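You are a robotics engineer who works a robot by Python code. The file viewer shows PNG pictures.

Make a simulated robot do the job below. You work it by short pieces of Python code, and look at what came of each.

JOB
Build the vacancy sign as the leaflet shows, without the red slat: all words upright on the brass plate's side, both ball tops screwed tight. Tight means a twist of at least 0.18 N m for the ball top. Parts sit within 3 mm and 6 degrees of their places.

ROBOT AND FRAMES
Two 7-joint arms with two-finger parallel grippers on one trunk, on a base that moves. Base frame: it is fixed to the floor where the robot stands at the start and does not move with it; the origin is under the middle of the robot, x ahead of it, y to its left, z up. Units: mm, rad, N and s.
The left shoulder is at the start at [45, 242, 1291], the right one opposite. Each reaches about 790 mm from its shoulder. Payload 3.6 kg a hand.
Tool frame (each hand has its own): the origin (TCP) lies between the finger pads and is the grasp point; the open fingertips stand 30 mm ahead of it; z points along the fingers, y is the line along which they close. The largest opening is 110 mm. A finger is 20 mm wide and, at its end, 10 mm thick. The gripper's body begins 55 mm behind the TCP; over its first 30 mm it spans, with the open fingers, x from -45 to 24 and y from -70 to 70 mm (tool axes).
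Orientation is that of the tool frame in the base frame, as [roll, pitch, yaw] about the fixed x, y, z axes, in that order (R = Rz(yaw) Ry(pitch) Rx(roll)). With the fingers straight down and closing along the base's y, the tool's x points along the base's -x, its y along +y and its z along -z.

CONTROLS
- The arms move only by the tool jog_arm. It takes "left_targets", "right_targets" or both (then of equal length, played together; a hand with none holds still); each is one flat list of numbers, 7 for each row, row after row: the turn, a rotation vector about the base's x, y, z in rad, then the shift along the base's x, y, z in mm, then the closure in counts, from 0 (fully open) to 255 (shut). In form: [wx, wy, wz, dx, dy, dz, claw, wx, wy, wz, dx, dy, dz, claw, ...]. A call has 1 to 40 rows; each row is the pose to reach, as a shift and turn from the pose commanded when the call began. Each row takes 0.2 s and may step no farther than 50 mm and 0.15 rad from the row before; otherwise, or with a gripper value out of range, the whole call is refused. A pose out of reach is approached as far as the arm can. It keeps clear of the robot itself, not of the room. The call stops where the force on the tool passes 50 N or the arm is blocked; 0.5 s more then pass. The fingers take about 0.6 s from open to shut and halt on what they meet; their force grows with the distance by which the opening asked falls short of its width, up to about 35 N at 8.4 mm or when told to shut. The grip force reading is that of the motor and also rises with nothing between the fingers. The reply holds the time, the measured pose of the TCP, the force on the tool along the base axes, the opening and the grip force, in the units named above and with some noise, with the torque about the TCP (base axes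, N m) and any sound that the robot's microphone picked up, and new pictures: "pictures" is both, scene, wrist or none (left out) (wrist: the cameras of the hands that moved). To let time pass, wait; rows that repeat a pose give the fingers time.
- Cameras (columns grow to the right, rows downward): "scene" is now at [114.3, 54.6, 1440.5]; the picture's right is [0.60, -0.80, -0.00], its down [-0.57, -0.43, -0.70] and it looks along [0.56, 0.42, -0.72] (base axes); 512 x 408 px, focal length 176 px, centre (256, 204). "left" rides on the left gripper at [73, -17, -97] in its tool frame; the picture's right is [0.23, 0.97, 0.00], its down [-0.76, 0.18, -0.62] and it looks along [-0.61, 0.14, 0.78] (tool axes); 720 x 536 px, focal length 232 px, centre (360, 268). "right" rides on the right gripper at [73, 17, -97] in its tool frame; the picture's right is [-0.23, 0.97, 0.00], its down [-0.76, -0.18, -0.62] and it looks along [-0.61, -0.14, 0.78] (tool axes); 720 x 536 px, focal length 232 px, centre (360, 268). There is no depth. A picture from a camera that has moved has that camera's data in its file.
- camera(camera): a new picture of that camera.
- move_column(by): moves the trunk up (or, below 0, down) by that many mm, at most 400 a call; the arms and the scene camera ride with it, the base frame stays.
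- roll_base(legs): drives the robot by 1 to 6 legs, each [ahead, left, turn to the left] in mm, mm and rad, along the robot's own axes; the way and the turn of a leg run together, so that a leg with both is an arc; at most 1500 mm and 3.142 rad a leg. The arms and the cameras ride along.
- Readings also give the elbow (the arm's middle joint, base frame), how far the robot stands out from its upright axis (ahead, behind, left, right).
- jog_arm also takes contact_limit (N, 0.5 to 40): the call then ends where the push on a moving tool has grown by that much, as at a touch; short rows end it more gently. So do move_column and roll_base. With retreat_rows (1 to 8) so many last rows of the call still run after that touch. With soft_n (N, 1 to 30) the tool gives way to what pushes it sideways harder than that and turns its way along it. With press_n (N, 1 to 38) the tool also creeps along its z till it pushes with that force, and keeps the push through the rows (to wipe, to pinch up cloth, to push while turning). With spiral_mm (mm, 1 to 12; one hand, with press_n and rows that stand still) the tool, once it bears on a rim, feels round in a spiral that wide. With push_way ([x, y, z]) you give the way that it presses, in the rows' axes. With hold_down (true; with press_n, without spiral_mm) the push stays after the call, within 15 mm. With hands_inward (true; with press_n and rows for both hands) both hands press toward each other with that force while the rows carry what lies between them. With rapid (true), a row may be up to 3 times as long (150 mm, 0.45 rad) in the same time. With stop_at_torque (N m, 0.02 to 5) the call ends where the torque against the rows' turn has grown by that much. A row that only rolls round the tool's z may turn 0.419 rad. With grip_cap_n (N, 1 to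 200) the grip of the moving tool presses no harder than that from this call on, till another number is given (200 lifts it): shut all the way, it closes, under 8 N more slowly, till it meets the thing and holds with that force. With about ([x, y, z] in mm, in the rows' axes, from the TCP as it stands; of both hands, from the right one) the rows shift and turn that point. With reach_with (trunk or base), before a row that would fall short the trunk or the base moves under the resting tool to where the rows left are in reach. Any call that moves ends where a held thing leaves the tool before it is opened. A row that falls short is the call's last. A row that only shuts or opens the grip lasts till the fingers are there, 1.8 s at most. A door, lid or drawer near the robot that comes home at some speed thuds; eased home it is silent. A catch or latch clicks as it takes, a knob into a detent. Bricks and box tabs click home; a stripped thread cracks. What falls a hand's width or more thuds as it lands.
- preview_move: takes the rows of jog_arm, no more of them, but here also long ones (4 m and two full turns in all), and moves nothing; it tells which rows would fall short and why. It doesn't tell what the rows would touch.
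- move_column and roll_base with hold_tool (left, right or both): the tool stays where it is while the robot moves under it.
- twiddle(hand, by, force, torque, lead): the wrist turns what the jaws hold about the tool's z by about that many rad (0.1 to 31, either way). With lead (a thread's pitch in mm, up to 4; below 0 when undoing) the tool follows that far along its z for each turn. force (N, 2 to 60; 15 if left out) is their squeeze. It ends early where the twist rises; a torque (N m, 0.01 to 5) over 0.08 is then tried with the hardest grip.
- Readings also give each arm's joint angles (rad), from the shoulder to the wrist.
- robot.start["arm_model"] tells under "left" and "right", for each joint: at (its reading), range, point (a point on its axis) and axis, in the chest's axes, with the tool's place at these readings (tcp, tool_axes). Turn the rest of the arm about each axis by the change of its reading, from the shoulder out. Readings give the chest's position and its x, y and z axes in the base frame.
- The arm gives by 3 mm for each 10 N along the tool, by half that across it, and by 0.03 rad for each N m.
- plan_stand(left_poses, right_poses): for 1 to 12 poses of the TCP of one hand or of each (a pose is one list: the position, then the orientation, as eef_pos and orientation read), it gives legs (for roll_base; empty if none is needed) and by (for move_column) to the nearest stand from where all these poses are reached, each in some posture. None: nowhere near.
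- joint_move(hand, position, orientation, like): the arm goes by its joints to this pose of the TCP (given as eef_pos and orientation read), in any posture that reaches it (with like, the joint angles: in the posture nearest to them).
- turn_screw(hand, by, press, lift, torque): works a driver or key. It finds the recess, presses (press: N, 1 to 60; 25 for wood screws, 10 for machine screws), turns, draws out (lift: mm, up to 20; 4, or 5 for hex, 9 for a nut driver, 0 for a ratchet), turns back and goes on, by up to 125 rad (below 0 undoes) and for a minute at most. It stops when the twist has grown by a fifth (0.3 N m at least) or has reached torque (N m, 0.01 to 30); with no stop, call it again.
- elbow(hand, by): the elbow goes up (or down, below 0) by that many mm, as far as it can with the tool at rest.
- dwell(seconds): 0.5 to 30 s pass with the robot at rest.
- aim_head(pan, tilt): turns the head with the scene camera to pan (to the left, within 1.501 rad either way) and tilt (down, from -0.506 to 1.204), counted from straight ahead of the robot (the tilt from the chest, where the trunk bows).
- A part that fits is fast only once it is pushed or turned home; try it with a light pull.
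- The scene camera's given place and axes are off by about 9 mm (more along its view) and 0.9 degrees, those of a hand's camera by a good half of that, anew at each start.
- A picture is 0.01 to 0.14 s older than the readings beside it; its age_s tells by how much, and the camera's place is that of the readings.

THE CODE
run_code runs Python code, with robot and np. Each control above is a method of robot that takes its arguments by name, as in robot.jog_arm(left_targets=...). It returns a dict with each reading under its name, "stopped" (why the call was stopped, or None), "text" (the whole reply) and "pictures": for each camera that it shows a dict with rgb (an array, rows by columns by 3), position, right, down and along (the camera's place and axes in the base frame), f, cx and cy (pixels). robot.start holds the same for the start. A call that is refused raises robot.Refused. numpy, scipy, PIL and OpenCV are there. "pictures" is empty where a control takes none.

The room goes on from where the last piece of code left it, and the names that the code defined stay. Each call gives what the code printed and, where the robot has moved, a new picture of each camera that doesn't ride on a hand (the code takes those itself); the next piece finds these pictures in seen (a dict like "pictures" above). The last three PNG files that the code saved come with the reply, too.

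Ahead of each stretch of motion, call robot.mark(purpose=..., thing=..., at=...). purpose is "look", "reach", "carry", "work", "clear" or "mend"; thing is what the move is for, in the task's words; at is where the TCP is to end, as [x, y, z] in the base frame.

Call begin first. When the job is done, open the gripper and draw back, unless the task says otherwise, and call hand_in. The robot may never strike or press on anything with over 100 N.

Request:
begin()

```text
The code runs in /workdir/runs/start0.
time: 0.0
left_eef_pos: [332.6, 423.3, 1226.4]
left_orientation: [-3.142, 0.001, -3.139]
left_wrist_force: [0.2, 0.3, -0.4]
left_moment: [-0.02, -0.02, 0.02]
left_opening: 109.9
left_grasp_force: 0.1
left_joint angles: [1.344, 1.464, -0.819, 2.051, 2.861, -2.637, 1.71]
left_elbow: [101.5, 549.4, 1295.0]
right_eef_pos: [411.8, 31.4, 1189.3]
right_orientation: [3.14, 0.001, -3.141]
right_wrist_force: [-0.3, -0.6, -0.3]
right_moment: [0.0, -0.02, -0.02]
right_opening: 110.0
right_grasp_force: 0.1
right_joint angles: [2.012, 0.113, -1.73, 1.578, -1.744, 1.758, -2.271]
right_elbow: [340.0, -247.0, 1402.5]
trunk travel left (down, up): [-406.0, 357.0]
robot x, y, heading: [1.3, -0.2, -0.003]
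stands out: [470.0, 270.0, 617.0, 309.0]
chest position: [25.9, 0.1, 1292.9]
chest axes: [[0.9976, 0.0, -0.0698], [0.0, 1.0, -0.0002], [0.0698, 0.0002, 0.9976]]
head pan, tilt: [0.649, 0.796]
at 0 s; pictures: scene
```

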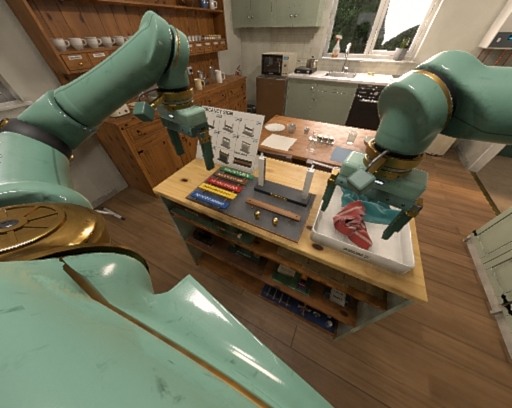

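```python
from PIL import Image
import cv2, json
print(robot.start.keys())
print(robot.start['arm_model'])
def save(p,name,scale=1,crop=None):
    im=Image.fromarray(np.asarray(p['rgb']).astype(np.uint8))
    if crop: im=im.crop(crop)
    if scale!=1: im=im.resize((int(im.width*scale),int(im.height*scale)),Image.LANCZOS)
    im.save(name)
P0={}
for c in ['scene','left','right']:
    r=robot.camera(camera=c)
    P0[c]=r['pictures'][c]
    print({k:v for k,v in P0[c].items() if k!='rgb'})
save(P0['scene'],'s.png',4,(150,80,400,280))
save(P0['left'],'l.png',2)
save(P0['right'],'r.png',2)
```

```text
dict_keys(['stopped', 'text', 'time', 'left_eef_pos', 'left_orientation', 'left_wrist_force', 'left_moment', 'left_opening', 'left_grasp_force', 'left_joint angles', 'left_elbow', 'right_eef_pos', 'right_orientation', 'right_wrist_force', 'right_moment', 'right_opening', 'right_grasp_force', 'right_joint angles', 'right_elbow', 'trunk travel left (down, up)', 'robot x, y, heading', 'stands out', 'chest position', 'chest axes', 'head pan, tilt', 'pictures', 'arm_model'])
{'left': {'at': [1.34408, 1.46468, -0.81838, 2.05006, 2.8599, -2.63719, 1.71112], 'range': [[-1.15192, 2.96706], [-0.40143, 2.56563], [-2.56563, 2.56563], [0.03491, 2.51327], [-2.86234, 2.86234], [-2.86234, 2.86234], [-3.00197, 3.00197]], 'point': [[19.5, 173.4, 0.3], [19.5, 241.4, 0.3], [29.1, 334.5, -1.9], [76.8, 549.4, 7.6], [157.0, 525.5, 55.9], [297.2, 422.2, 145.5], [301.1, 422.2, 90.6]], 'axis': [[0.0, -1.0, -0.0002], [0.2244, -0.0002, 0.9745], [-0.1033, -0.9944, 0.0236], [0.4985, -0.0722, -0.8639], [-0.7161, 0.5273, -0.4573], [-0.8904, 0.1201, 0.439], [-0.0699, -0.0003, 0.9976]], 'slides': [False, False, False, False, False, False, False], 'tcp': [310.5, 422.3, -44.1], 'tool_axes': [[-0.9976, -0.0009, -0.0699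], [-0.001, 1.0, 0.0003], [0.0699, 0.0003, -0.9976]]}, 'right': {'at': [2.01167, 0.1131, -1.73032, 1.57813, -1.74323, 1.75772, -2.27032], 'range': [[-1.15192, 2.96706], [-0.40143, 2.56563], [-2.56563, 2.56563], [0.03491, 2.51327], [-2.86234, 2.86234], [-2.86234, 2.86234], [-3.00197, 3.00197]], 'point': [[19.5, -174.0, 0.2], [19.5, -242.0, 0.2], [103.6, -252.6, 39.9], [304.7, -248.6, 129.8], [345.9, -161.2, 133.0], [377.6, 31.1, 113.6], [381.4, 31.1, 58.7]], 'axis': [[0.0, -1.0, -0.0002], [0.4271, 0.0002, -0.9042], [0.8985, -0.1129, 0.4243], [-0.4054, 0.1577, 0.9004], [0.1619, 0.9818, -0.099], [-0.6262, 0.5578, -0.5447], [0.0698, 0.0008, -0.9976]], 'slides': [False, False, False, False, False, False, False], 'tcp': [390.8, 31.2, -75.9], 'tool_axes': [[-0.9976, -0.0002, -0.0698], [-0.0003, 1.0, 0.0008], [0.0698, 0.0008, -0.9976]]}}
{'position': array([ 114.3,   54.6, 1440.5]), 'right': array([ 6.050e-01, -7.963e-01, -1.000e-04]), 'down': array([-0.5697, -0.4327, -0.6987]), 'along': array([ 0.5563,  0.4227, -0.7154]), 'f': 175.9, 'cx': 256.0, 'cy': 204.0, 'age_s': 0.03}
{'position': array([ 260.4,  407.3, 1322.7]), 'right': array([-2.284e-01,  9.735e-01,  9.000e-04]), 'down': array([0.7612, 0.1781, 0.6236]), 'along': array([ 0.607 ,  0.1431, -0.7817]), 'f': 231.8, 'cx': 360.0, 'cy': 268.0, 'age_s': 0.024}
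{'position': array([ 336.9,   49.3, 1286. ]), 'right': array([ 0.2263,  0.9741, -0.0013]), 'down': array([ 0.7624, -0.1763,  0.6226]), 'along': array([ 0.6062, -0.1419, -0.7826]), 'f': 231.8, 'cx': 360.0, 'cy': 268.0, 'age_s': 0.045}
at 0 s; pictures: s.png, l.png, r.png
```

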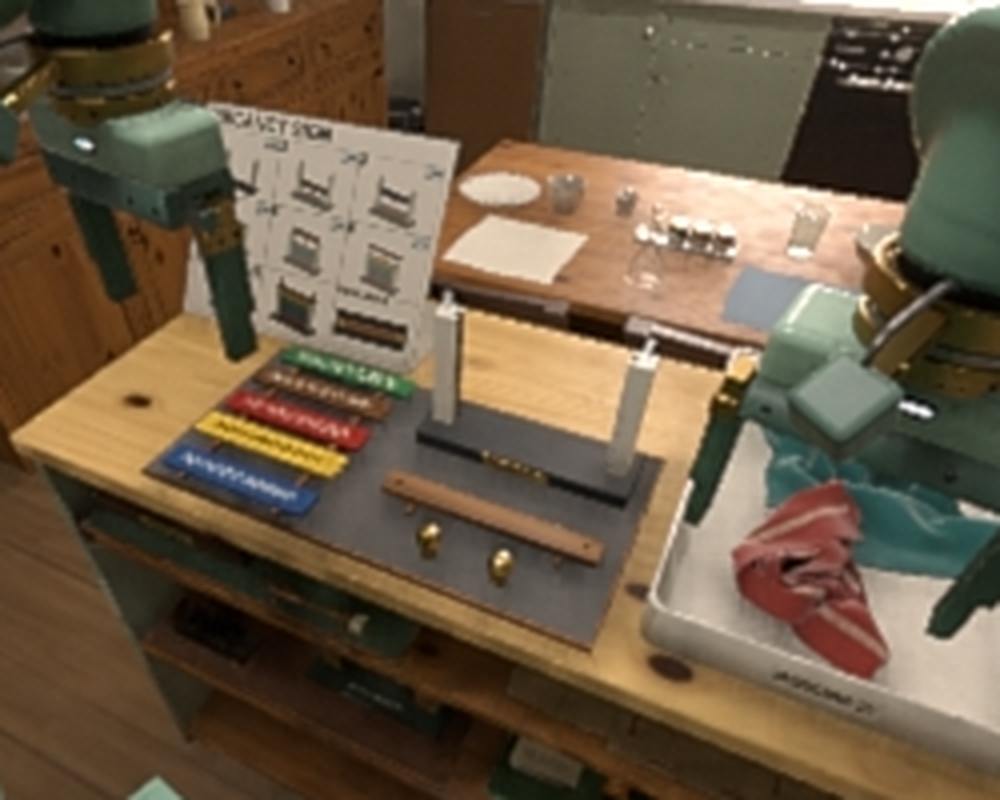

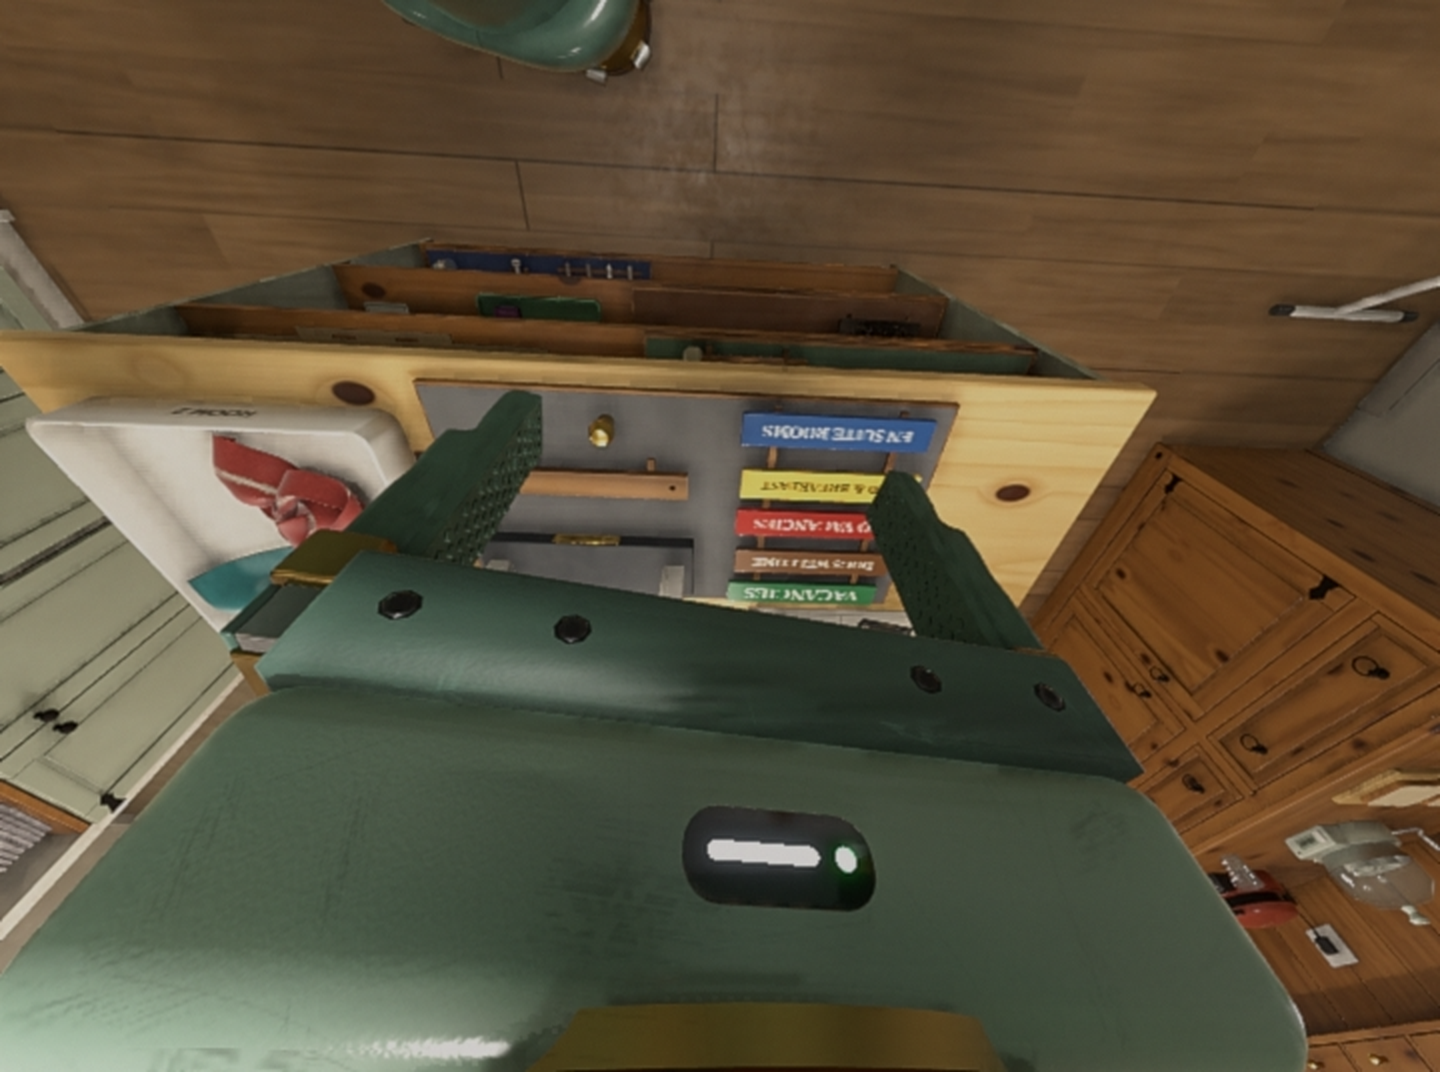

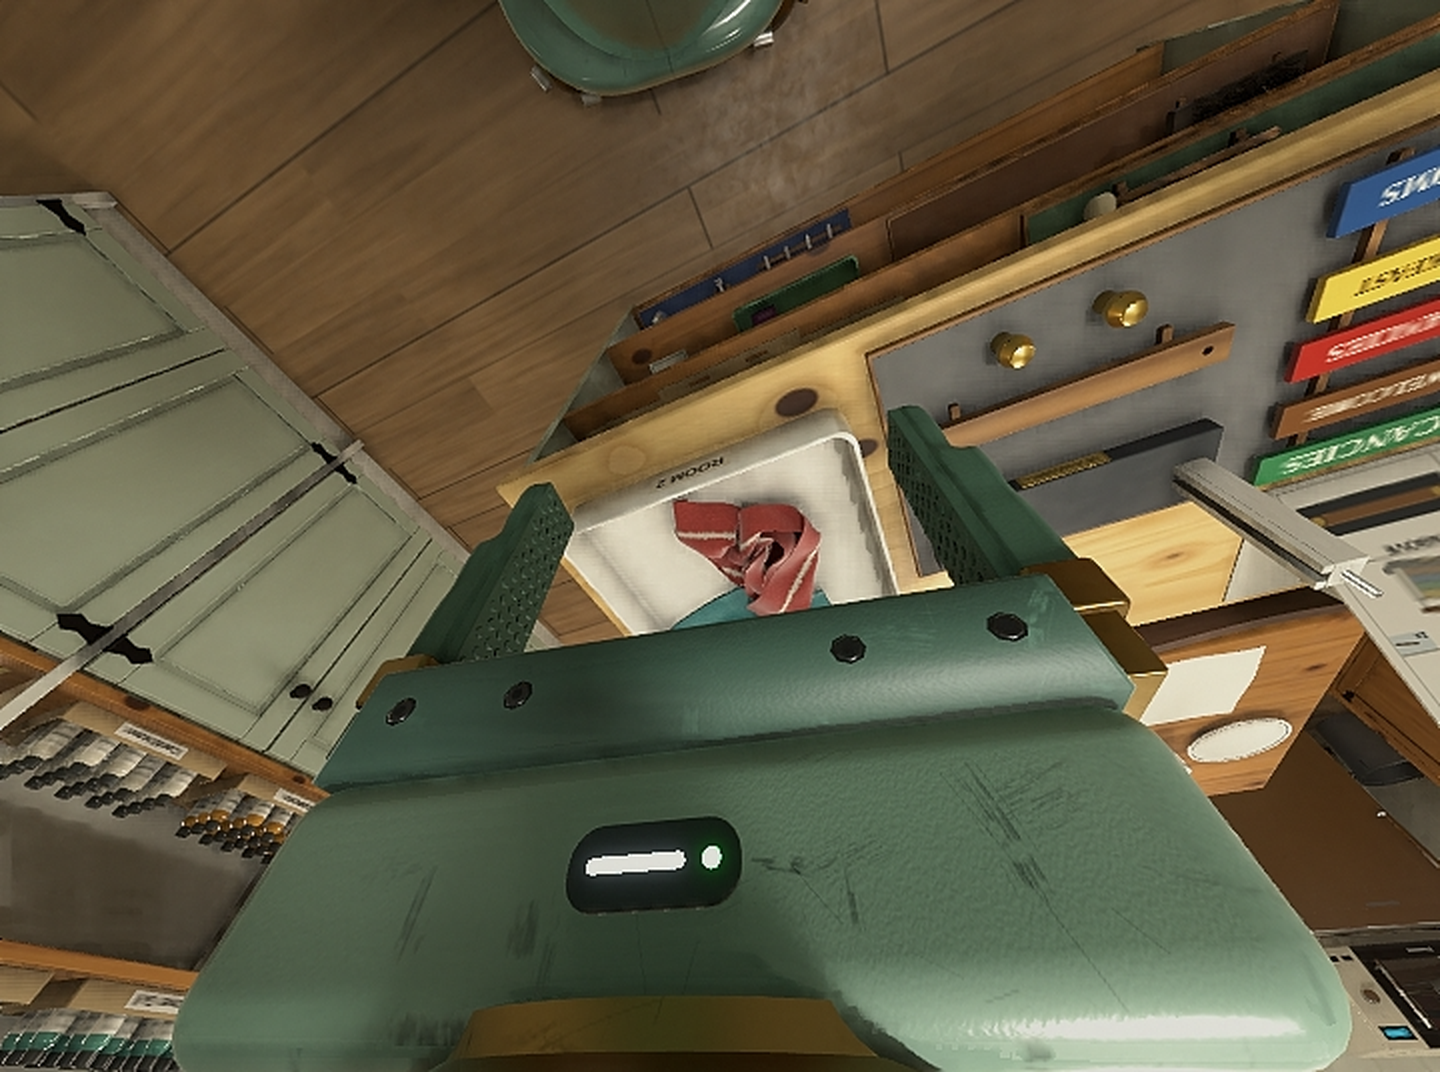

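```python
from scipy.spatial.transform import Rotation as Rot
np.set_printoptions(precision=3,suppress=True)
def ray(p,u,v):
    d=np.array(p['along'])+np.array(p['right'])*(u-p['cx'])/p['f']+np.array(p['down'])*(v-p['cy'])/p['f']
    return np.array(p['position'],float),d/np.linalg.norm(d)
def tri(*obs):
    A=np.zeros((3,3));b=np.zeros(3);rs=[]
    for p,u,v in obs:
        o,d=ray(p,u,v);M=np.eye(3)-np.outer(d,d);A+=M;b+=M@o;rs.append((o,M))
    x=np.linalg.solve(A,b)
    return x,[round(float(np.linalg.norm(M@(x-o))),1) for o,M in rs]
def onz(p,u,v,z):
    o,d=ray(p,u,v);return o+d*(z-o[2])/d[2]
def proj(p,X):
    d=np.array(X,float)-p['position'];z=d@p['along']
    return np.array([p['cx']+p['f']*(d@p['right'])/z,p['cy']+p['f']*(d@p['down'])/z]).T
def avg(c,n=6):
    ps=[robot.camera(camera=c)['pictures'][c] for i in range(n)]
    p=dict(ps[-1]);p['rgb']=np.mean([q['rgb'] for q in ps],0)
    for k in ['position','right','down','along']: p[k]=np.mean([q[k] for q in ps],0)
    return p
from PIL import ImageDraw
def zoom(p,name,crop,scale,step=10,pts=None):
    im=Image.fromarray(np.clip(np.asarray(p['rgb']),0,255).astype(np.uint8)).crop(crop)
    im=im.resize((int(im.width*scale),int(im.height*scale)),Image.BICUBIC)
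    d=ImageDraw.Draw(im)
    for u in range((crop[0]//step+1)*step,crop[2],step):
        x=(u-crop[0])*scale; d.line([x,0,x,8],fill='cyan'); d.text((x+2,8),str(u),fill='cyan')
    for v in range((crop[1]//step+1)*step,crop[3],step):
        y=(v-crop[1])*scale; d.line([0,y,8,y],fill='cyan'); d.text((10,y-5),str(v),fill='cyan')
    if pts is not None:
        for X in pts:
            u,v=proj(p,X);x=(u-crop[0])*scale;y=(v-crop[1])*scale
            d.line([x-5,y,x+5,y],fill='magenta');d.line([x,y-5,x,y+5],fill='magenta')
    im.save(name)
S0=avg('scene');L0=avg('left');R0=avg('right')
print('ball',tri((L0,300,217),(R0,564,154),(S0,257.3,213.5)))
print('rail hole',tri((L0,336,244),(R0,604,175),(S0,249.5,201)))
print('mat corner',tri((L0,207.5,190),(R0,432.5,176),(S0,298,241)))
print('blue corner',tri((L0,370.5,223),(R0,668,118)))
print('stud top',tri((R0,690,297),(S0,262,153)))
zoom(S0,'s.png',(190,95,280,185),12)
zoom(L0,'l.png',(240,180,500,320),6)
zoom(R0,'r.png',(460,60,720,330),5)
```

```text
ball (array([493.011, 337.747, 896.448]), [1.4, 2.3, 3.4])
rail hole (array([546.023, 419.593, 883.614]), [0.6, 0.8, 1.3])
mat corner (array([494.181, 147.497, 865.013]), [3.0, 4.8, 6.5])
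blue corner (array([478.884, 481.731, 881.207]), [1.0, 1.0])
stud top (array([ 665.39 ,  441.552, 1059.484]), [0.2, 0.2])
at 0 s; pictures: s.png, l.png, r.png
```

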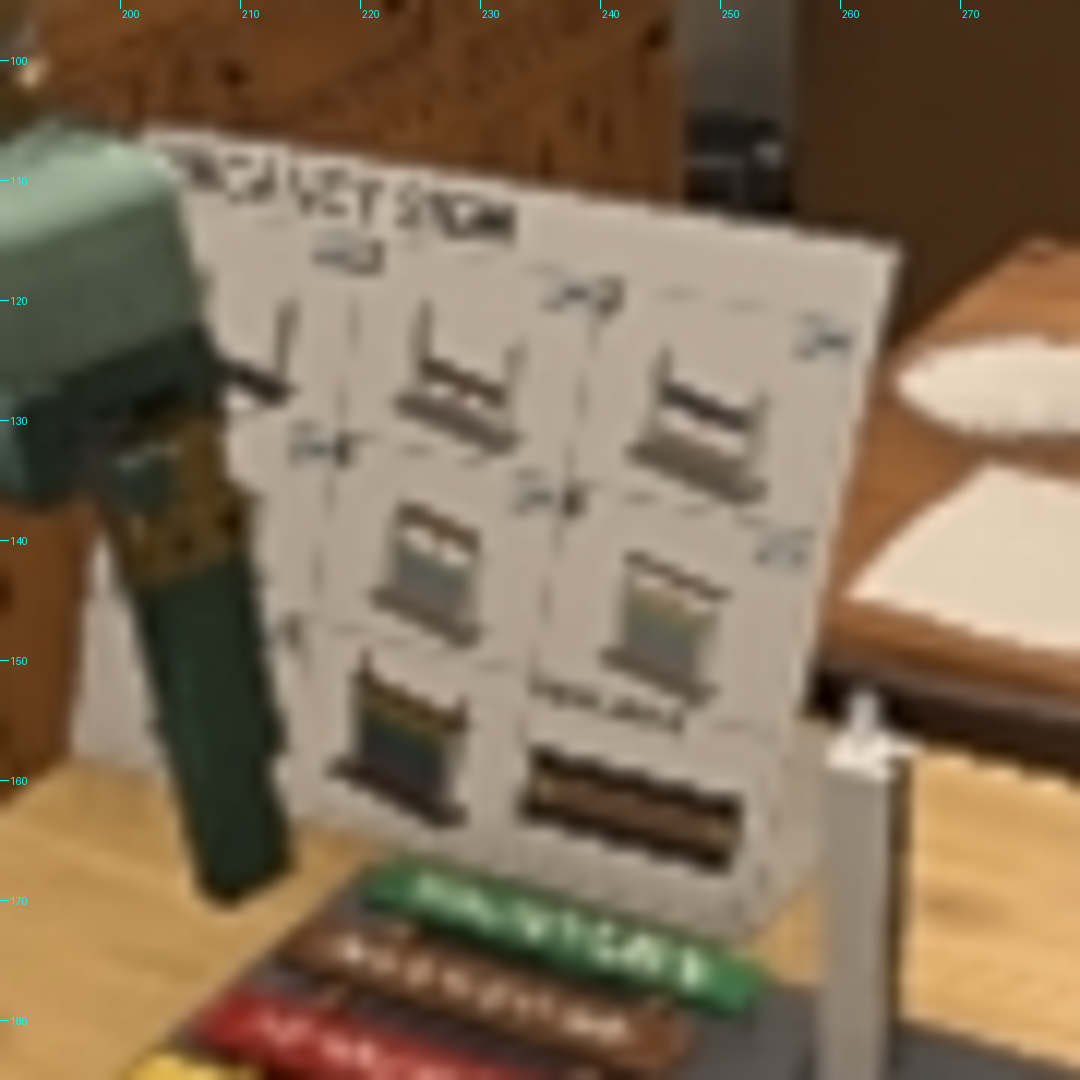

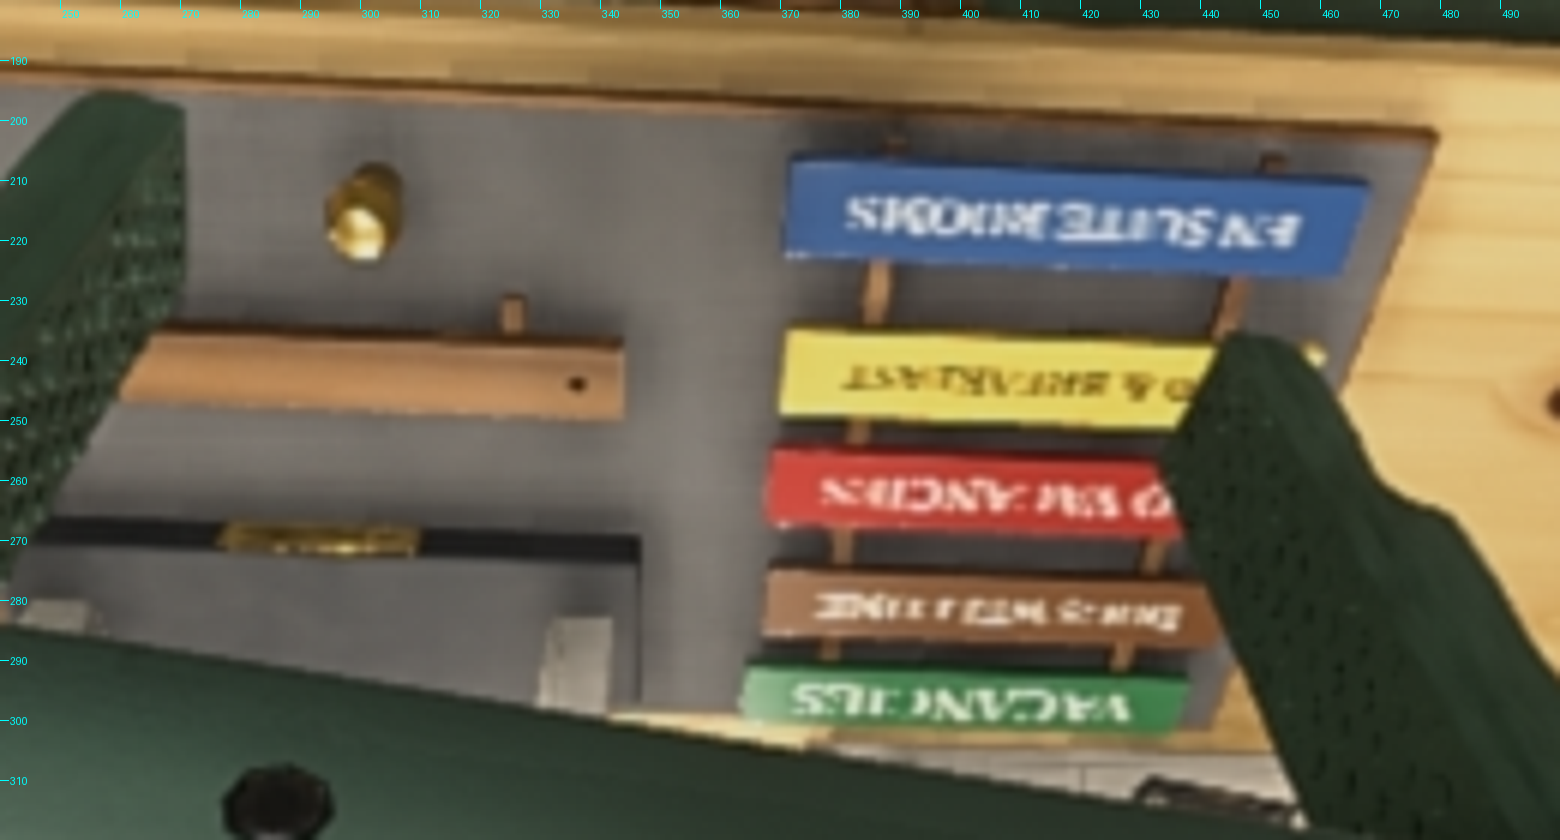

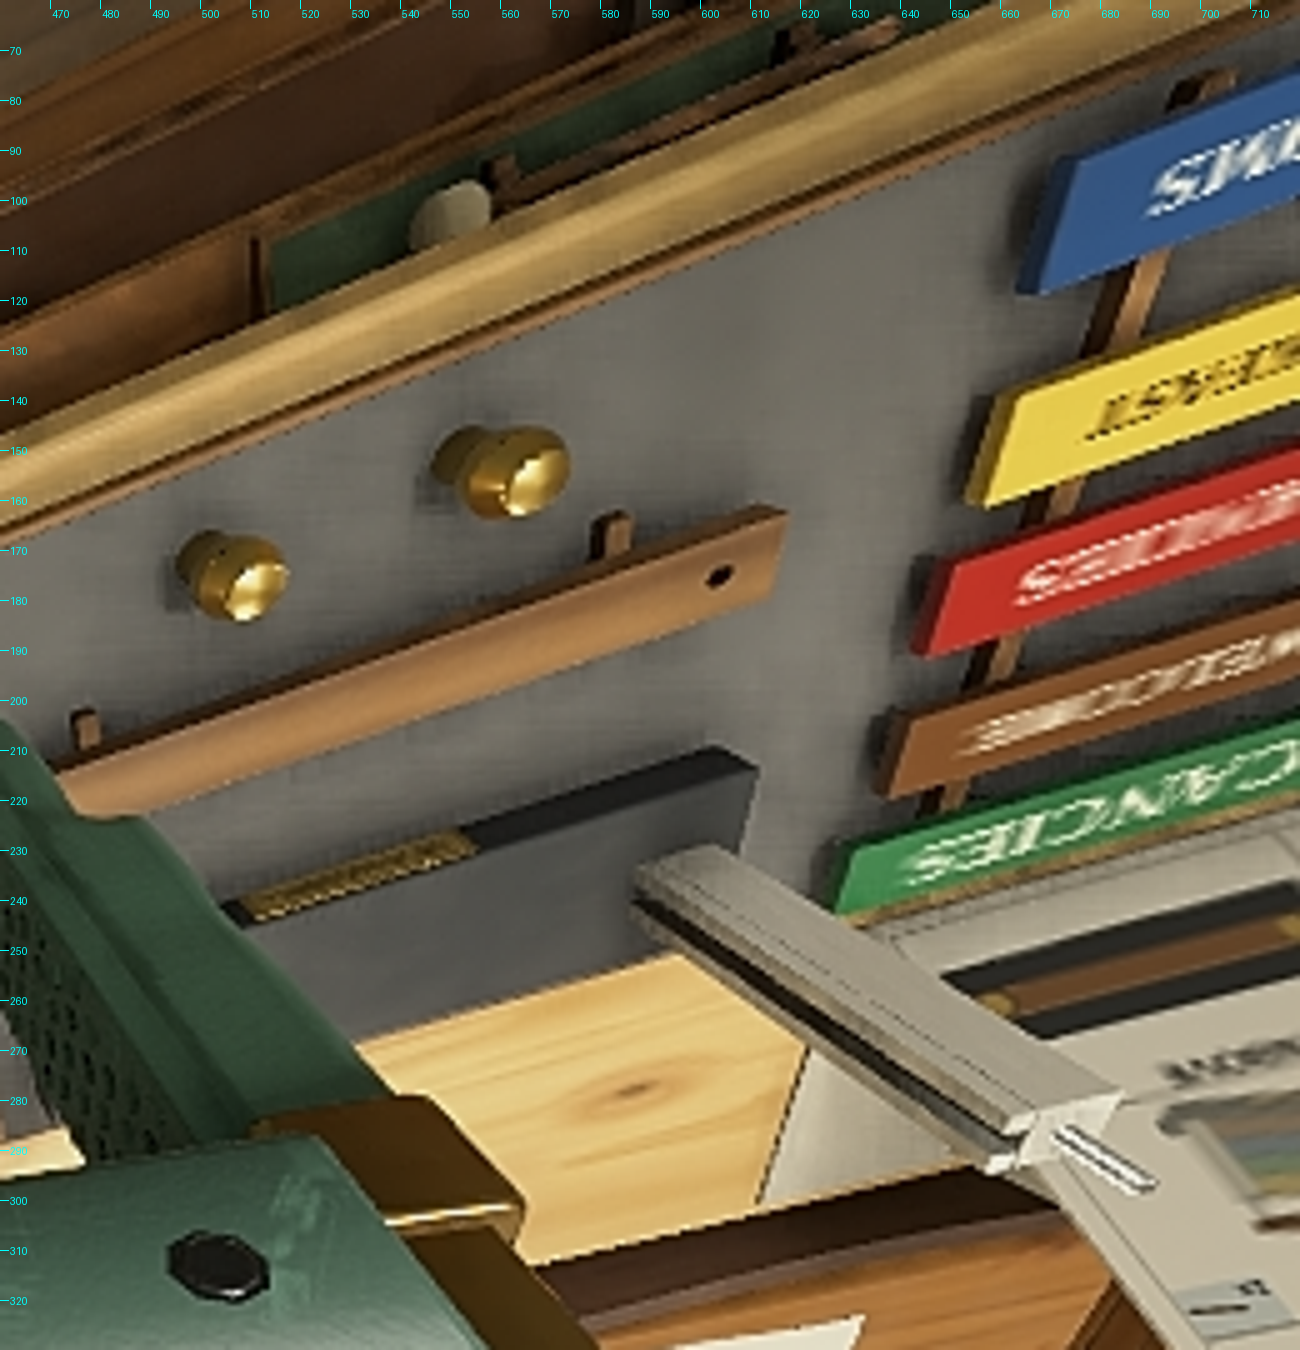

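```python
def ortho(p,O,ex,ey,w,h,s=3):
    # O top-left; ex right; ey down; s px/mm
    xs,ys=np.meshgrid((np.arange(int(w*s))+.5)/s,(np.arange(int(h*s))+.5)/s)
    X=np.array(O,float)+xs[...,None]*np.array(ex)+ys[...,None]*np.array(ey)
    uv=proj(p,X.reshape(-1,3)).reshape(xs.shape+(2,)).astype(np.float32)
    return cv2.remap(np.clip(p['rgb'],0,255).astype(np.uint8),uv[...,0]-.5,uv[...,1]-.5,cv2.INTER_CUBIC)
for n,l,r in [('blue near R',(371.8,206.7),(675.5,91.5)),('blue far R',(370.5,222.7),(668,118.7)),('yel near',(371.2,235),(663.5,139.5)),('yel far',(369.8,248.8),(657,161.5)),
 ('red near',(369,255),(650.5,172)),('red far',(367.5,267.5),(645,191.5)),('brown near',(368,275),(641.5,202.5)),('brown far',(367,285.7),(637.5,219.5)),('green near',(364.7,291.5),(630.5,228.5)),('green far',(363.5,300.5),(627,243)),
 ('base FL top',(346.5,273.7),(611.7,213.5)),('base FL bot',(346.7,269.2),(603.5,209)),('rail NL',(344,238.5),(617.7,162.5)),('rail FL',(344,250),(613.5,179)),('hole',(336.2,244),(604,175.2)),('post FL bot',(342,283),(603,229)),('post FR bot',(331.5,282.7),(587.5,233.5))]:
    print(n,tri((L0,*l),(R0,*r)))
for n,l in [('blue NL',(468,211)),('blue FL',(463,226.3)),('green NL',(438.5,293.7))]: print(n,onz(L0,*l,881))
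for n,l in [('mat NL',(479.5,203)),('mat NR',(207.5,191)),('table NL',(578,196)),('table NR',(0,170))]: print(n,onz(L0,*l,865))
for n,l in [('leaf BL',(196,158)),('leaf BR',(252,173)),('tbl',(152,190)),('tbl',(428,299))]: print(n,onz(S0,*l,860))
print(tri((S0,265,116),(R0,719,364)))
zoom(R0,'r.png',(600,200,720,370),8)
zoom(S0,'s.png',(235,140,335,245),10)
```

```text
blue near R (array([444.895, 475.47 , 879.213]), [0.1, 0.1])
blue far R (array([479.076, 481.728, 881.211]), [0.2, 0.2])
yel near (array([508.715, 491.14 , 880.392]), [0.5, 0.5])
yel far (array([542.666, 496.846, 882.5  ]), [0.0, 0.0])
red near (array([561.96 , 500.155, 878.462]), [0.5, 0.5])
red far (array([596.485, 505.305, 881.397]), [0.7, 0.7])
brown near (array([620.652, 512.891, 878.926]), [1.3, 1.3])
brown far (array([654.903, 518.91 , 881.799]), [0.6, 0.6])
green near (array([676.832, 518.325, 879.931]), [1.7, 1.7])
green far (array([709.216, 522.858, 883.069]), [0.7, 0.7])
base FL top (array([624.308, 458.988, 887.311]), [0.7, 0.7])
base FL bot (array([624.005, 458.669, 869.352]), [0.2, 0.2])
rail NL (array([529.284, 434.535, 883.121]), [0.4, 0.4])
rail FL (array([558.449, 440.11 , 882.895]), [0.5, 0.5])
hole (array([546.344, 420.121, 884.293]), [0.2, 0.2])
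post FL bot (array([654.467, 453.505, 890.253]), [0.7, 0.7])
post FR bot (array([658.326, 427.529, 891.142]), [0.5, 0.5])
blue NL [408.513 668.587 881.   ]
blue FL [442.607 676.049 881.   ]
green NL [641.196 712.736 881.   ]
mat NL [392.43  692.148 865.   ]
mat NR [493.73  149.862 865.   ]
table NL [333.553 878.513 865.   ]
table NR [ 540.204 -224.151  865.   ]
leaf BL [658.039 934.62  860.   ]
leaf BR [744.476 561.398 860.   ]
tbl [328.943 871.105 860.   ]
tbl [ 560.598 -258.603  860.   ]
(array([ 871.972,  582.11 , 1093.57 ]), [26.9, 26.9])
at 0 s; pictures: r.png, s.png
```

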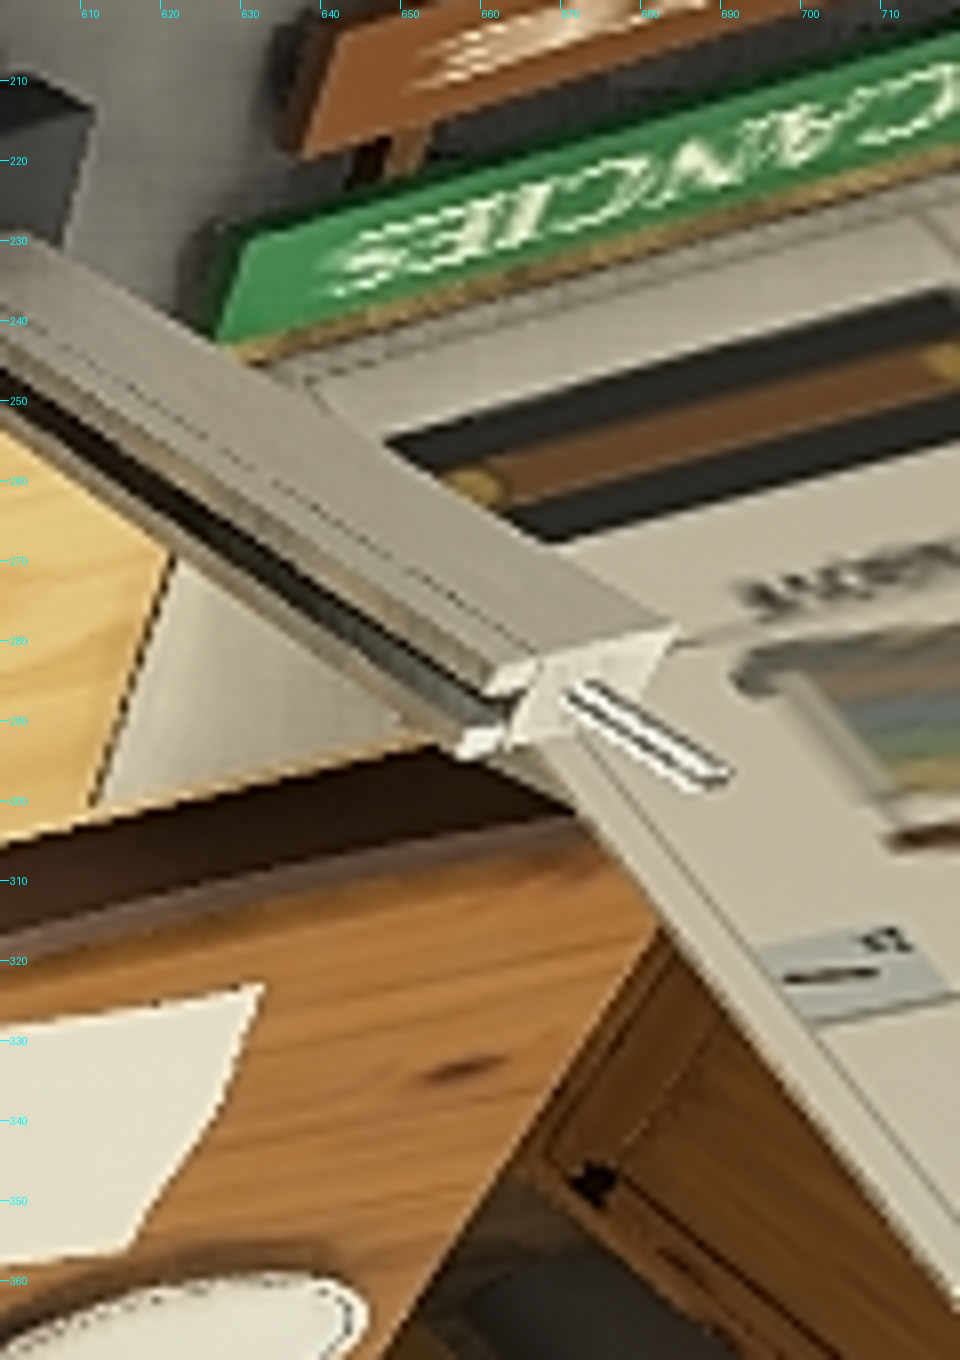

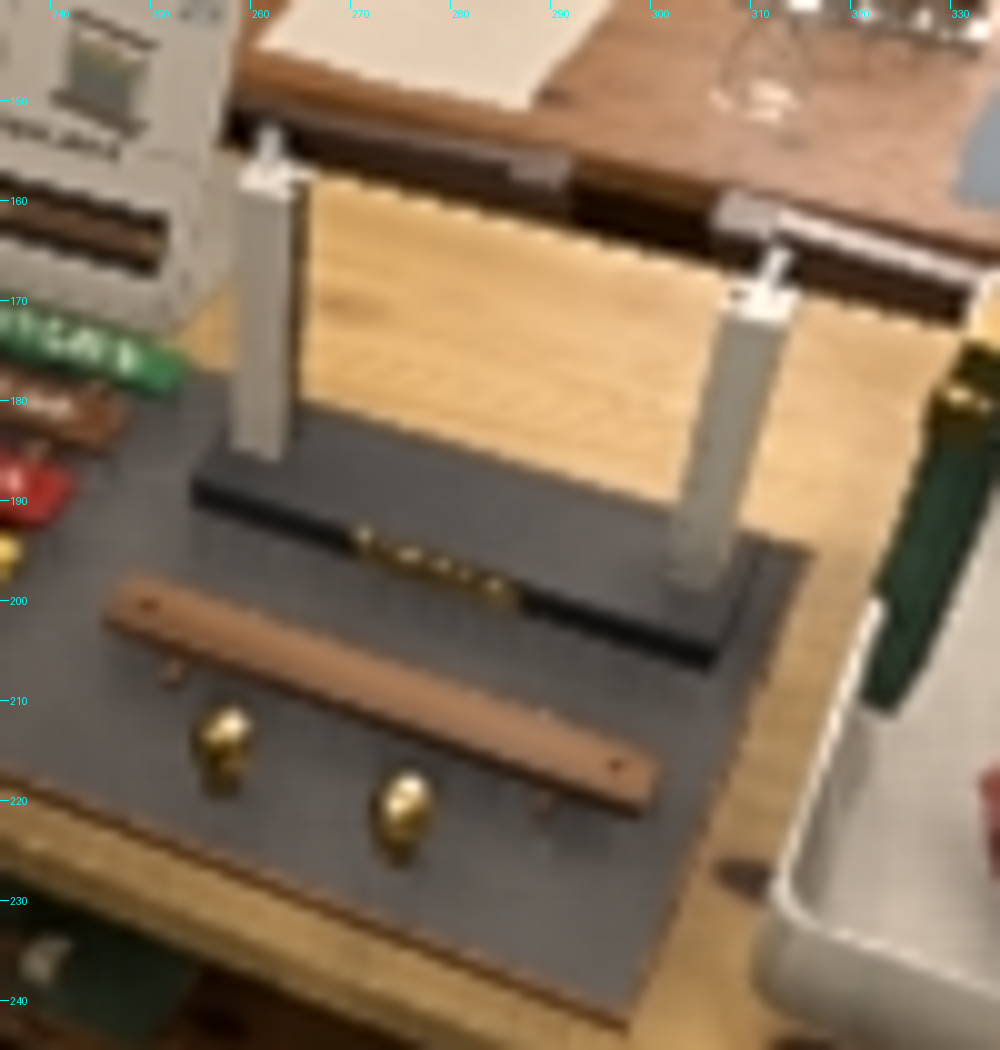

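```python
th=np.radians(10.6)
A=np.array([np.cos(th),np.sin(th),0]);Lv=np.array([-np.sin(th),np.cos(th),0]);Z=np.array([0,0,1.])
TB=np.c_[A,Lv,Z]
def W(a,l,z): return TB@np.array([a,l,z],float)
def T(p): return TB.T@np.array(p,float)
for z in (60,120,200): print('base front',z,onz(R0,305,47,z),onz(L0,288,35,z))
print('island floor',T(onz(L0,213,120,0)),T(onz(L0,447,133,0)),T(onz(S0,335,341,0)))
print('stud L',T([665.4,441.5,1059.5]),T(onz(S0,262,153,1059.5)),T(onz(S0,313,165,1059.5)))
print('holes',T(onz(S0,249.8,200.5,884)),T(onz(S0,296.7,216.5,884)))
print('post top',[T(onz(R0,u,v,1034)) for u,v in [(684.5,278),(660.5,285),(656.5,294.5),(672,286)]])
AM=robot.start['arm_model']
def fk(h,q):
    m=AM[h];R=np.eye(3);t=np.zeros(3);pts=[];axs=[]
    for i in range(7):
        ax=np.array(m['axis'][i]);ax=ax/np.linalg.norm(ax);p=np.array(m['point'][i])
        pts.append(R@p+t);axs.append(R@ax)
        Ri=Rot.from_rotvec(ax*(q[i]-m['at'][i])).as_matrix()
        t=R@(p-Ri@p)+t;R=R@Ri
    return R@np.array(m['tcp'])+t,R@np.array(m['tool_axes']).T,np.array(pts),np.array(axs)
def RM(x,z):
    x=np.array(x,float);z=np.array(z,float);z/=np.linalg.norm(z);x=x-z*(x@z);x/=np.linalg.norm(x);return np.c_[x,np.cross(z,x),z]
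def rpy(R): return Rot.from_matrix(R).as_euler('xyz').tolist()
def pose(p,R): return [float(v) for v in p]+rpy(R)
RLd=RM(Lv,-Z);RLf=RM(Lv,A)
for nm,RR in [('camR',RM(-Lv,-Z)),('camL',RM(Lv,-Z))]:
    r=robot.plan_stand(left_poses=[pose(W(542,520,900),RLd),pose(W(777,520,900),RLd),pose(W(712,260,1110),RLf)],right_poses=[pose(W(735,202,925),RR),pose(W(735,202,1180),RR),pose(W(547,162,897),RR),pose(W(735,312,1100),RR)])
    print(nm,r['text'])
```

```text
base front 60 [ 181.522 -133.317   60.   ] [182.246 104.082  60.   ]
base front 120 [ 189.126 -124.379  120.   ] [185.96 118.49 120.  ]
base front 200 [ 199.265 -112.463  200.   ] [190.912 137.701 200.   ]
island floor [ 502.473 -349.944    0.   ] [505.475 795.649   0.   ] [ 497.174 -353.886    0.   ]
stud L [ 735.26   311.565 1059.5  ] [ 735.536  311.686 1059.5  ] [ 742.036   96.89  1059.5  ]
holes [615.427 311.128 884.   ] [619.061  93.395 884.   ]
post top [array([ 727.062,  324.985, 1034.   ]), array([ 730.18 ,  298.081, 1034.   ]), array([ 752.081,  299.114, 1034.   ]), array([ 739.45 ,  314.284, 1034.   ])]
camR legs: [[150.0, 375.0, 0.0], [0.0, 0.0, 0.262]]
by: -100.0
camL legs: [[150.0, 375.0, 0.0], [0.0, 0.0, 0.262]]
by: -100.0
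at 0 s; pictures: scene
```

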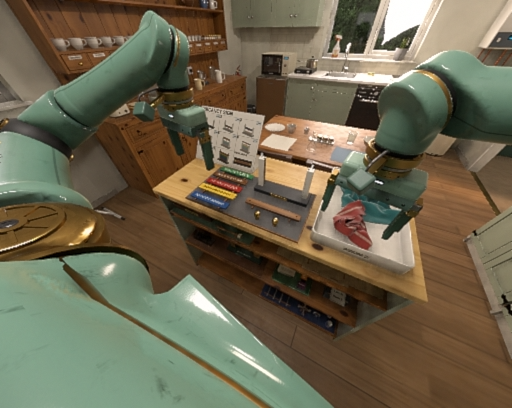

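```python
CH_R=np.array(robot.start['chest axes']).T;CH_p=np.array(robot.start['chest position'])
def ik_path(h,q,poses,chp,chR,n=30):
    rg=np.array(AM[h]['range']);mid=rg.mean(1);hw=(rg[:,1]-rg[:,0])/2
    q=np.array(q,float);out=[]
    for P,R in poses:
        Pc=chR.T@(P-chp);Rc=chR.T@R
        p0,R0_,_,_=fk(h,q);rv=Rot.from_matrix(Rc@R0_.T).as_rotvec();mm=9
        for s in np.linspace(0,1,n)[1:]:
            pt=p0+(Pc-p0)*s;Rt=Rot.from_rotvec(rv*s).as_matrix()@R0_
            for it in range(6):
                p,Rr,pts,axs=fk(h,q)
                J=np.r_[np.cross(axs,p-pts).T/300,axs.T]
                e=np.r_[(pt-p)/300,Rot.from_matrix(Rt@Rr.T).as_rotvec()]
                Jp=J.T@np.linalg.inv(J@J.T+1e-4*np.eye(6))
                g=-((q-mid)/hw)**5*0.05
                q=np.clip(q+Jp@e+(np.eye(7)-Jp@J)@g,rg[:,0],rg[:,1])
            mm=min(mm,np.min(hw-abs(q-mid)))
        p,Rr,pts,axs=fk(h,q)
        print('  ',T(P).round(),'err %.1f'%np.linalg.norm(p-Pc),'margin %.2f'%mm,q.round(2),'elbow',T(chp+chR@pts[3]).round())
    return q
RRd=RM(-Lv,-Z)
for a0,l0,dz in [(205,335,0),(205,335,-80)]:
    print(a0,l0,dz)
    chp=W(a0,l0,dz)+TB@CH_p;chR=TB@CH_R
    ik_path('left',AM['left']['at'],[(W(722,528,1000),RLd),(W(722,528,900),RLd),(W(713,255,1085),RLf),(W(640,270,1085),RLf),(W(542,528,900),RLd),(W(713,255,1085),RLf),(W(777,528,900),RLd)],chp,chR)
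    for RR in (RRd,RLd):
        print(' right')
        ik_path('right',AM['right']['at'],[(W(735,202,1160),RR),(W(735,215,925),RR),(W(615,202,900),RR),(W(547,241,900),RR),(W(735,312,1100),RR),(W(735,92,1100),RR)],chp,chR)
```

```text
205 335 0
   [ 722.  528. 1000.] err 0.0 margin 0.06 [ 1.29  0.59 -1.36  1.47  1.89 -1.89 -0.12] elbow [ 511.  726. 1203.]
   [722. 528. 900.] err 0.0 margin 0.91 [ 1.11  0.51 -1.35  1.29  1.65 -1.67 -0.3 ] elbow [ 500.  704. 1152.]
   [ 713.  255. 1085.] err 0.0 margin 0.39 [ 0.99 -0.01 -1.56  1.55 -0.04 -1.9   0.61] elbow [ 498.  543. 1102.]
   [ 640.  270. 1085.] err 0.0 margin 0.39 [ 0.63  0.01 -1.38  1.79 -0.4  -1.84  0.3 ] elbow [ 420.  553. 1029.]
   [542. 528. 900.] err 1.2 margin 0.00 [ 0.06 -0.02 -0.15  2.07  1.28 -2.86 -0.12] elbow [277. 567. 980.]
   [ 713.  255. 1085.] err 0.0 margin 0.11 [ 0.73 -0.05 -1.29  1.55 -0.4  -1.64  0.29] elbow [ 448.  533. 1052.]
   [777. 528. 900.] err 0.0 margin 0.37 [ 0.97  0.22 -0.76  0.9   1.29 -1.9  -0.56] elbow [ 505.  624. 1115.]
 right
   [ 735.  202. 1160.] err 0.1 margin 0.00 [ 2.06  0.37 -2.07  1.38 -1.58  1.6  -3.  ] elbow [ 530.    5. 1403.]
   [735. 215. 925.] err 0.1 margin 0.00 [ 1.64  0.22 -2.23  1.19 -1.6   1.13 -3.  ] elbow [ 560.   47. 1273.]
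   [615. 202. 900.] err 10.5 margin 0.00 [ 1.84  0.19 -2.57  1.74 -1.64  0.68 -3.  ] elbow [ 558.   50. 1329.]
   [547. 241. 900.] err 8.0 margin 0.00 [ 1.86  0.07 -2.57  1.94 -1.91  0.66 -3.  ] elbow [ 561.   89. 1336.]
   [ 735.  312. 1100.] err 0.1 margin 0.00 [ 1.9   0.07 -2.04  1.18 -1.58  1.52 -3.  ] elbow [ 556.   96. 1361.]
   [ 735.   92. 1100.] err 0.1 margin 0.00 [ 2.04  0.59 -2.22  1.47 -1.59  1.44 -3.  ] elbow [ 508.  -62. 1380.]
 right
   [ 735.  202. 1160.] err 0.0 margin 0.53 [ 1.93  0.42 -1.84  1.38 -1.84  1.79 -1.21] elbow [ 537.   -8. 1368.]
   [735. 215. 925.] err 0.0 margin 0.70 [ 1.45  0.31 -1.86  1.19 -2.01  1.39 -1.06] elbow [ 549.   23. 1226.]
   [615. 202. 900.] err 0.0 margin 0.61 [ 1.42  0.53 -1.94  1.75 -2.25  1.34 -0.63] elbow [ 524.  -41. 1218.]
   [547. 241. 900.] err 0.0 margin 0.49 [ 1.41  0.45 -2.01  1.94 -2.37  1.38 -0.35] elbow [ 532.  -20. 1214.]
   [ 735.  312. 1100.] err 0.0 margin 0.51 [ 1.79  0.12 -1.83  1.18 -1.85  1.69 -1.06] elbow [ 561.   84. 1331.]
   [ 735.   92. 1100.] err 0.0 margin 0.54 [ 1.82  0.68 -1.86  1.47 -1.92  1.69 -1.33] elbow [ 507.  -82. 1331.]
205 335 -80
   [ 722.  528. 1000.] err 0.0 margin 0.04 [ 1.5   0.62 -1.43  1.52  2.11 -1.98 -0.02] elbow [ 519.  734. 1179.]
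   [722. 528. 900.] err 0.0 margin 0.76 [ 1.31  0.59 -1.45  1.44  1.86 -1.78 -0.17] elbow [ 513.  725. 1125.]
   [ 713.  255. 1085.] err 0.0 margin 0.39 [ 1.28 -0.01 -1.64  1.7   0.38 -2.15  0.76] elbow [ 541.  543. 1100.]
   [ 640.  270. 1085.] err 0.0 margin 0.38 [ 0.8  -0.02 -1.36  1.94 -0.12 -2.08  0.28] elbow [463. 541. 985.]
   [542. 528. 900.] err 101.9 margin 0.00 [ 0.26 -0.4   0.25  2.25  0.5  -2.86 -0.9 ] elbow [333. 461. 932.]
   [ 713.  255. 1085.] err 0.0 margin 0.00 [ 0.72 -0.12 -1.12  1.7  -0.38 -1.63  0.01] elbow [446. 512. 976.]
   [777. 528. 900.] err 0.0 margin 0.29 [ 0.96  0.18 -0.53  1.1   1.4  -2.33 -0.33] elbow [ 507.  619. 1038.]
 right
   [ 735.  202. 1160.] err 0.1 margin 0.00 [ 2.18  0.35 -2.02  1.28 -1.58  1.81 -3.  ] elbow [ 516.   12. 1356.]
   [735. 215. 925.] err 0.1 margin 0.00 [ 1.8   0.28 -2.19  1.33 -1.59  1.26 -3.  ] elbow [ 555.   29. 1245.]
   [615. 202. 900.] err 0.0 margin 0.00 [ 2.01  0.3  -2.48  1.89 -1.61  0.85 -3.  ] elbow [ 541.   18. 1301.]
   [547. 241. 900.] err 0.0 margin 0.00 [ 2.11  0.09 -2.54  2.09 -1.67  0.66 -3.  ] elbow [ 540.   81. 1331.]
   [ 735.  312. 1100.] err 0.1 margin 0.00 [ 2.03  0.08 -1.98  1.13 -1.58  1.71 -3.  ] elbow [ 545.   96. 1319.]
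   [ 735.   92. 1100.] err 0.1 margin 0.00 [ 2.17  0.59 -2.17  1.43 -1.59  1.64 -3.  ] elbow [ 494.  -62. 1334.]
 right
   [ 735.  202. 1160.] err 0.0 margin 0.53 [ 2.08  0.38 -1.85  1.28 -1.78  1.94 -1.35] elbow [ 525.    3. 1332.]
   [735. 215. 925.] err 0.0 margin 0.71 [ 1.62  0.37 -1.86  1.33 -1.96  1.52 -1.06] elbow [ 551.    7. 1196.]
   [615. 202. 900.] err 0.0 margin 0.63 [ 1.59  0.58 -1.91  1.89 -2.16  1.47 -0.66] elbow [ 525.  -55. 1188.]
   [547. 241. 900.] err 0.0 margin 0.43 [ 1.59  0.5  -1.94  2.09 -2.24  1.48 -0.36] elbow [ 537.  -31. 1187.]
   [ 735.  312. 1100.] err 0.0 margin 0.44 [ 1.94  0.11 -1.82  1.13 -1.78  1.82 -1.17] elbow [ 552.   88. 1298.]
   [ 735.   92. 1100.] err 0.0 margin 0.53 [ 1.99  0.66 -1.88  1.43 -1.87  1.85 -1.44] elbow [ 500.  -77. 1294.]
at 0 s; pictures: none, as the robot has not moved
```

```python
robot.mark(purpose="reach",thing="brown slat",at=W(538,758,1226).tolist())
r=robot.roll_base(legs=[[173,353,0.187]])
print(r['text'])
robot.mark(purpose="look",thing="leaflet and sign parts",at=list(map(float,r['left_eef_pos'])))
r=robot.aim_head(pan=0.05,tilt=0.75)
print(r['text'])
ST=r
S1=avg('scene');L1=avg('left');R1=avg('right')
save(L1,'l.png',2);save(R1,'r.png',2);zoom(S1,'s.png',(140,90,380,290),6)
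```

```text
time: 3.0
left_eef_pos: [391.4, 837.9, 1224.3]
left_orientation: [3.141, -0.001, -2.952]
left_wrist_force: [-0.4, 0.4, -0.5]
left_moment: [0.02, 0.03, 0.01]
left_opening: 109.9
left_grasp_force: 0.0
left_joint angles: [1.344, 1.464, -0.819, 2.049, 2.861, -2.639, 1.71]
left_elbow: [143.0, 918.9, 1297.9]
right_eef_pos: [541.4, 468.6, 1188.4]
right_orientation: [-3.141, -0.002, -2.95]
right_wrist_force: [0.6, 0.4, 0.8]
right_moment: [-0.03, 0.04, 0.0]
right_opening: 110.0
right_grasp_force: 0.1
right_joint angles: [2.012, 0.113, -1.731, 1.576, -1.744, 1.758, -2.271]
right_elbow: [523.6, 178.4, 1401.1]
trunk travel left (down, up): [-406.0, 357.0]
robot x, y, heading: [143.8, 358.3, 0.191]
stands out: [471.0, 326.0, 618.0, 308.0]
chest position: [169.6, 364.5, 1291.9]
chest axes: [[0.9796, 0.1884, -0.0702], [-0.189, 0.982, -0.0006], [0.0688, 0.0139, 0.9975]]
head pan, tilt: [0.649, 0.796]
time: 4.4
left_eef_pos: [390.9, 835.9, 1225.2]
left_orientation: [3.141, 0.001, -2.952]
left_wrist_force: [-0.3, 0.2, 0.0]
left_moment: [0.0, 0.06, 0.0]
left_opening: 109.9
left_grasp_force: 0.0
left_joint angles: [1.344, 1.464, -0.819, 2.049, 2.861, -2.639, 1.71]
left_elbow: [139.5, 915.1, 1294.1]
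right_eef_pos: [542.0, 468.2, 1190.1]
right_orientation: [-3.141, -0.002, -2.95]
right_wrist_force: [-0.8, -0.5, -0.4]
right_moment: [-0.03, 0.0, -0.03]
right_opening: 110.0
right_grasp_force: 0.1
right_joint angles: [2.012, 0.112, -1.731, 1.576, -1.744, 1.758, -2.271]
right_elbow: [520.9, 178.6, 1399.7]
trunk travel left (down, up): [-406.0, 357.0]
robot x, y, heading: [143.7, 358.0, 0.191]
stands out: [470.0, 326.0, 617.0, 309.0]
chest position: [169.6, 363.1, 1290.9]
chest axes: [[0.9796, 0.1883, -0.0698], [-0.1888, 0.982, -0.0002], [0.0685, 0.0134, 0.9976]]
head pan, tilt: [0.049, 0.75]
at 4 s; pictures: scene, l.png, r.png, s.png
```

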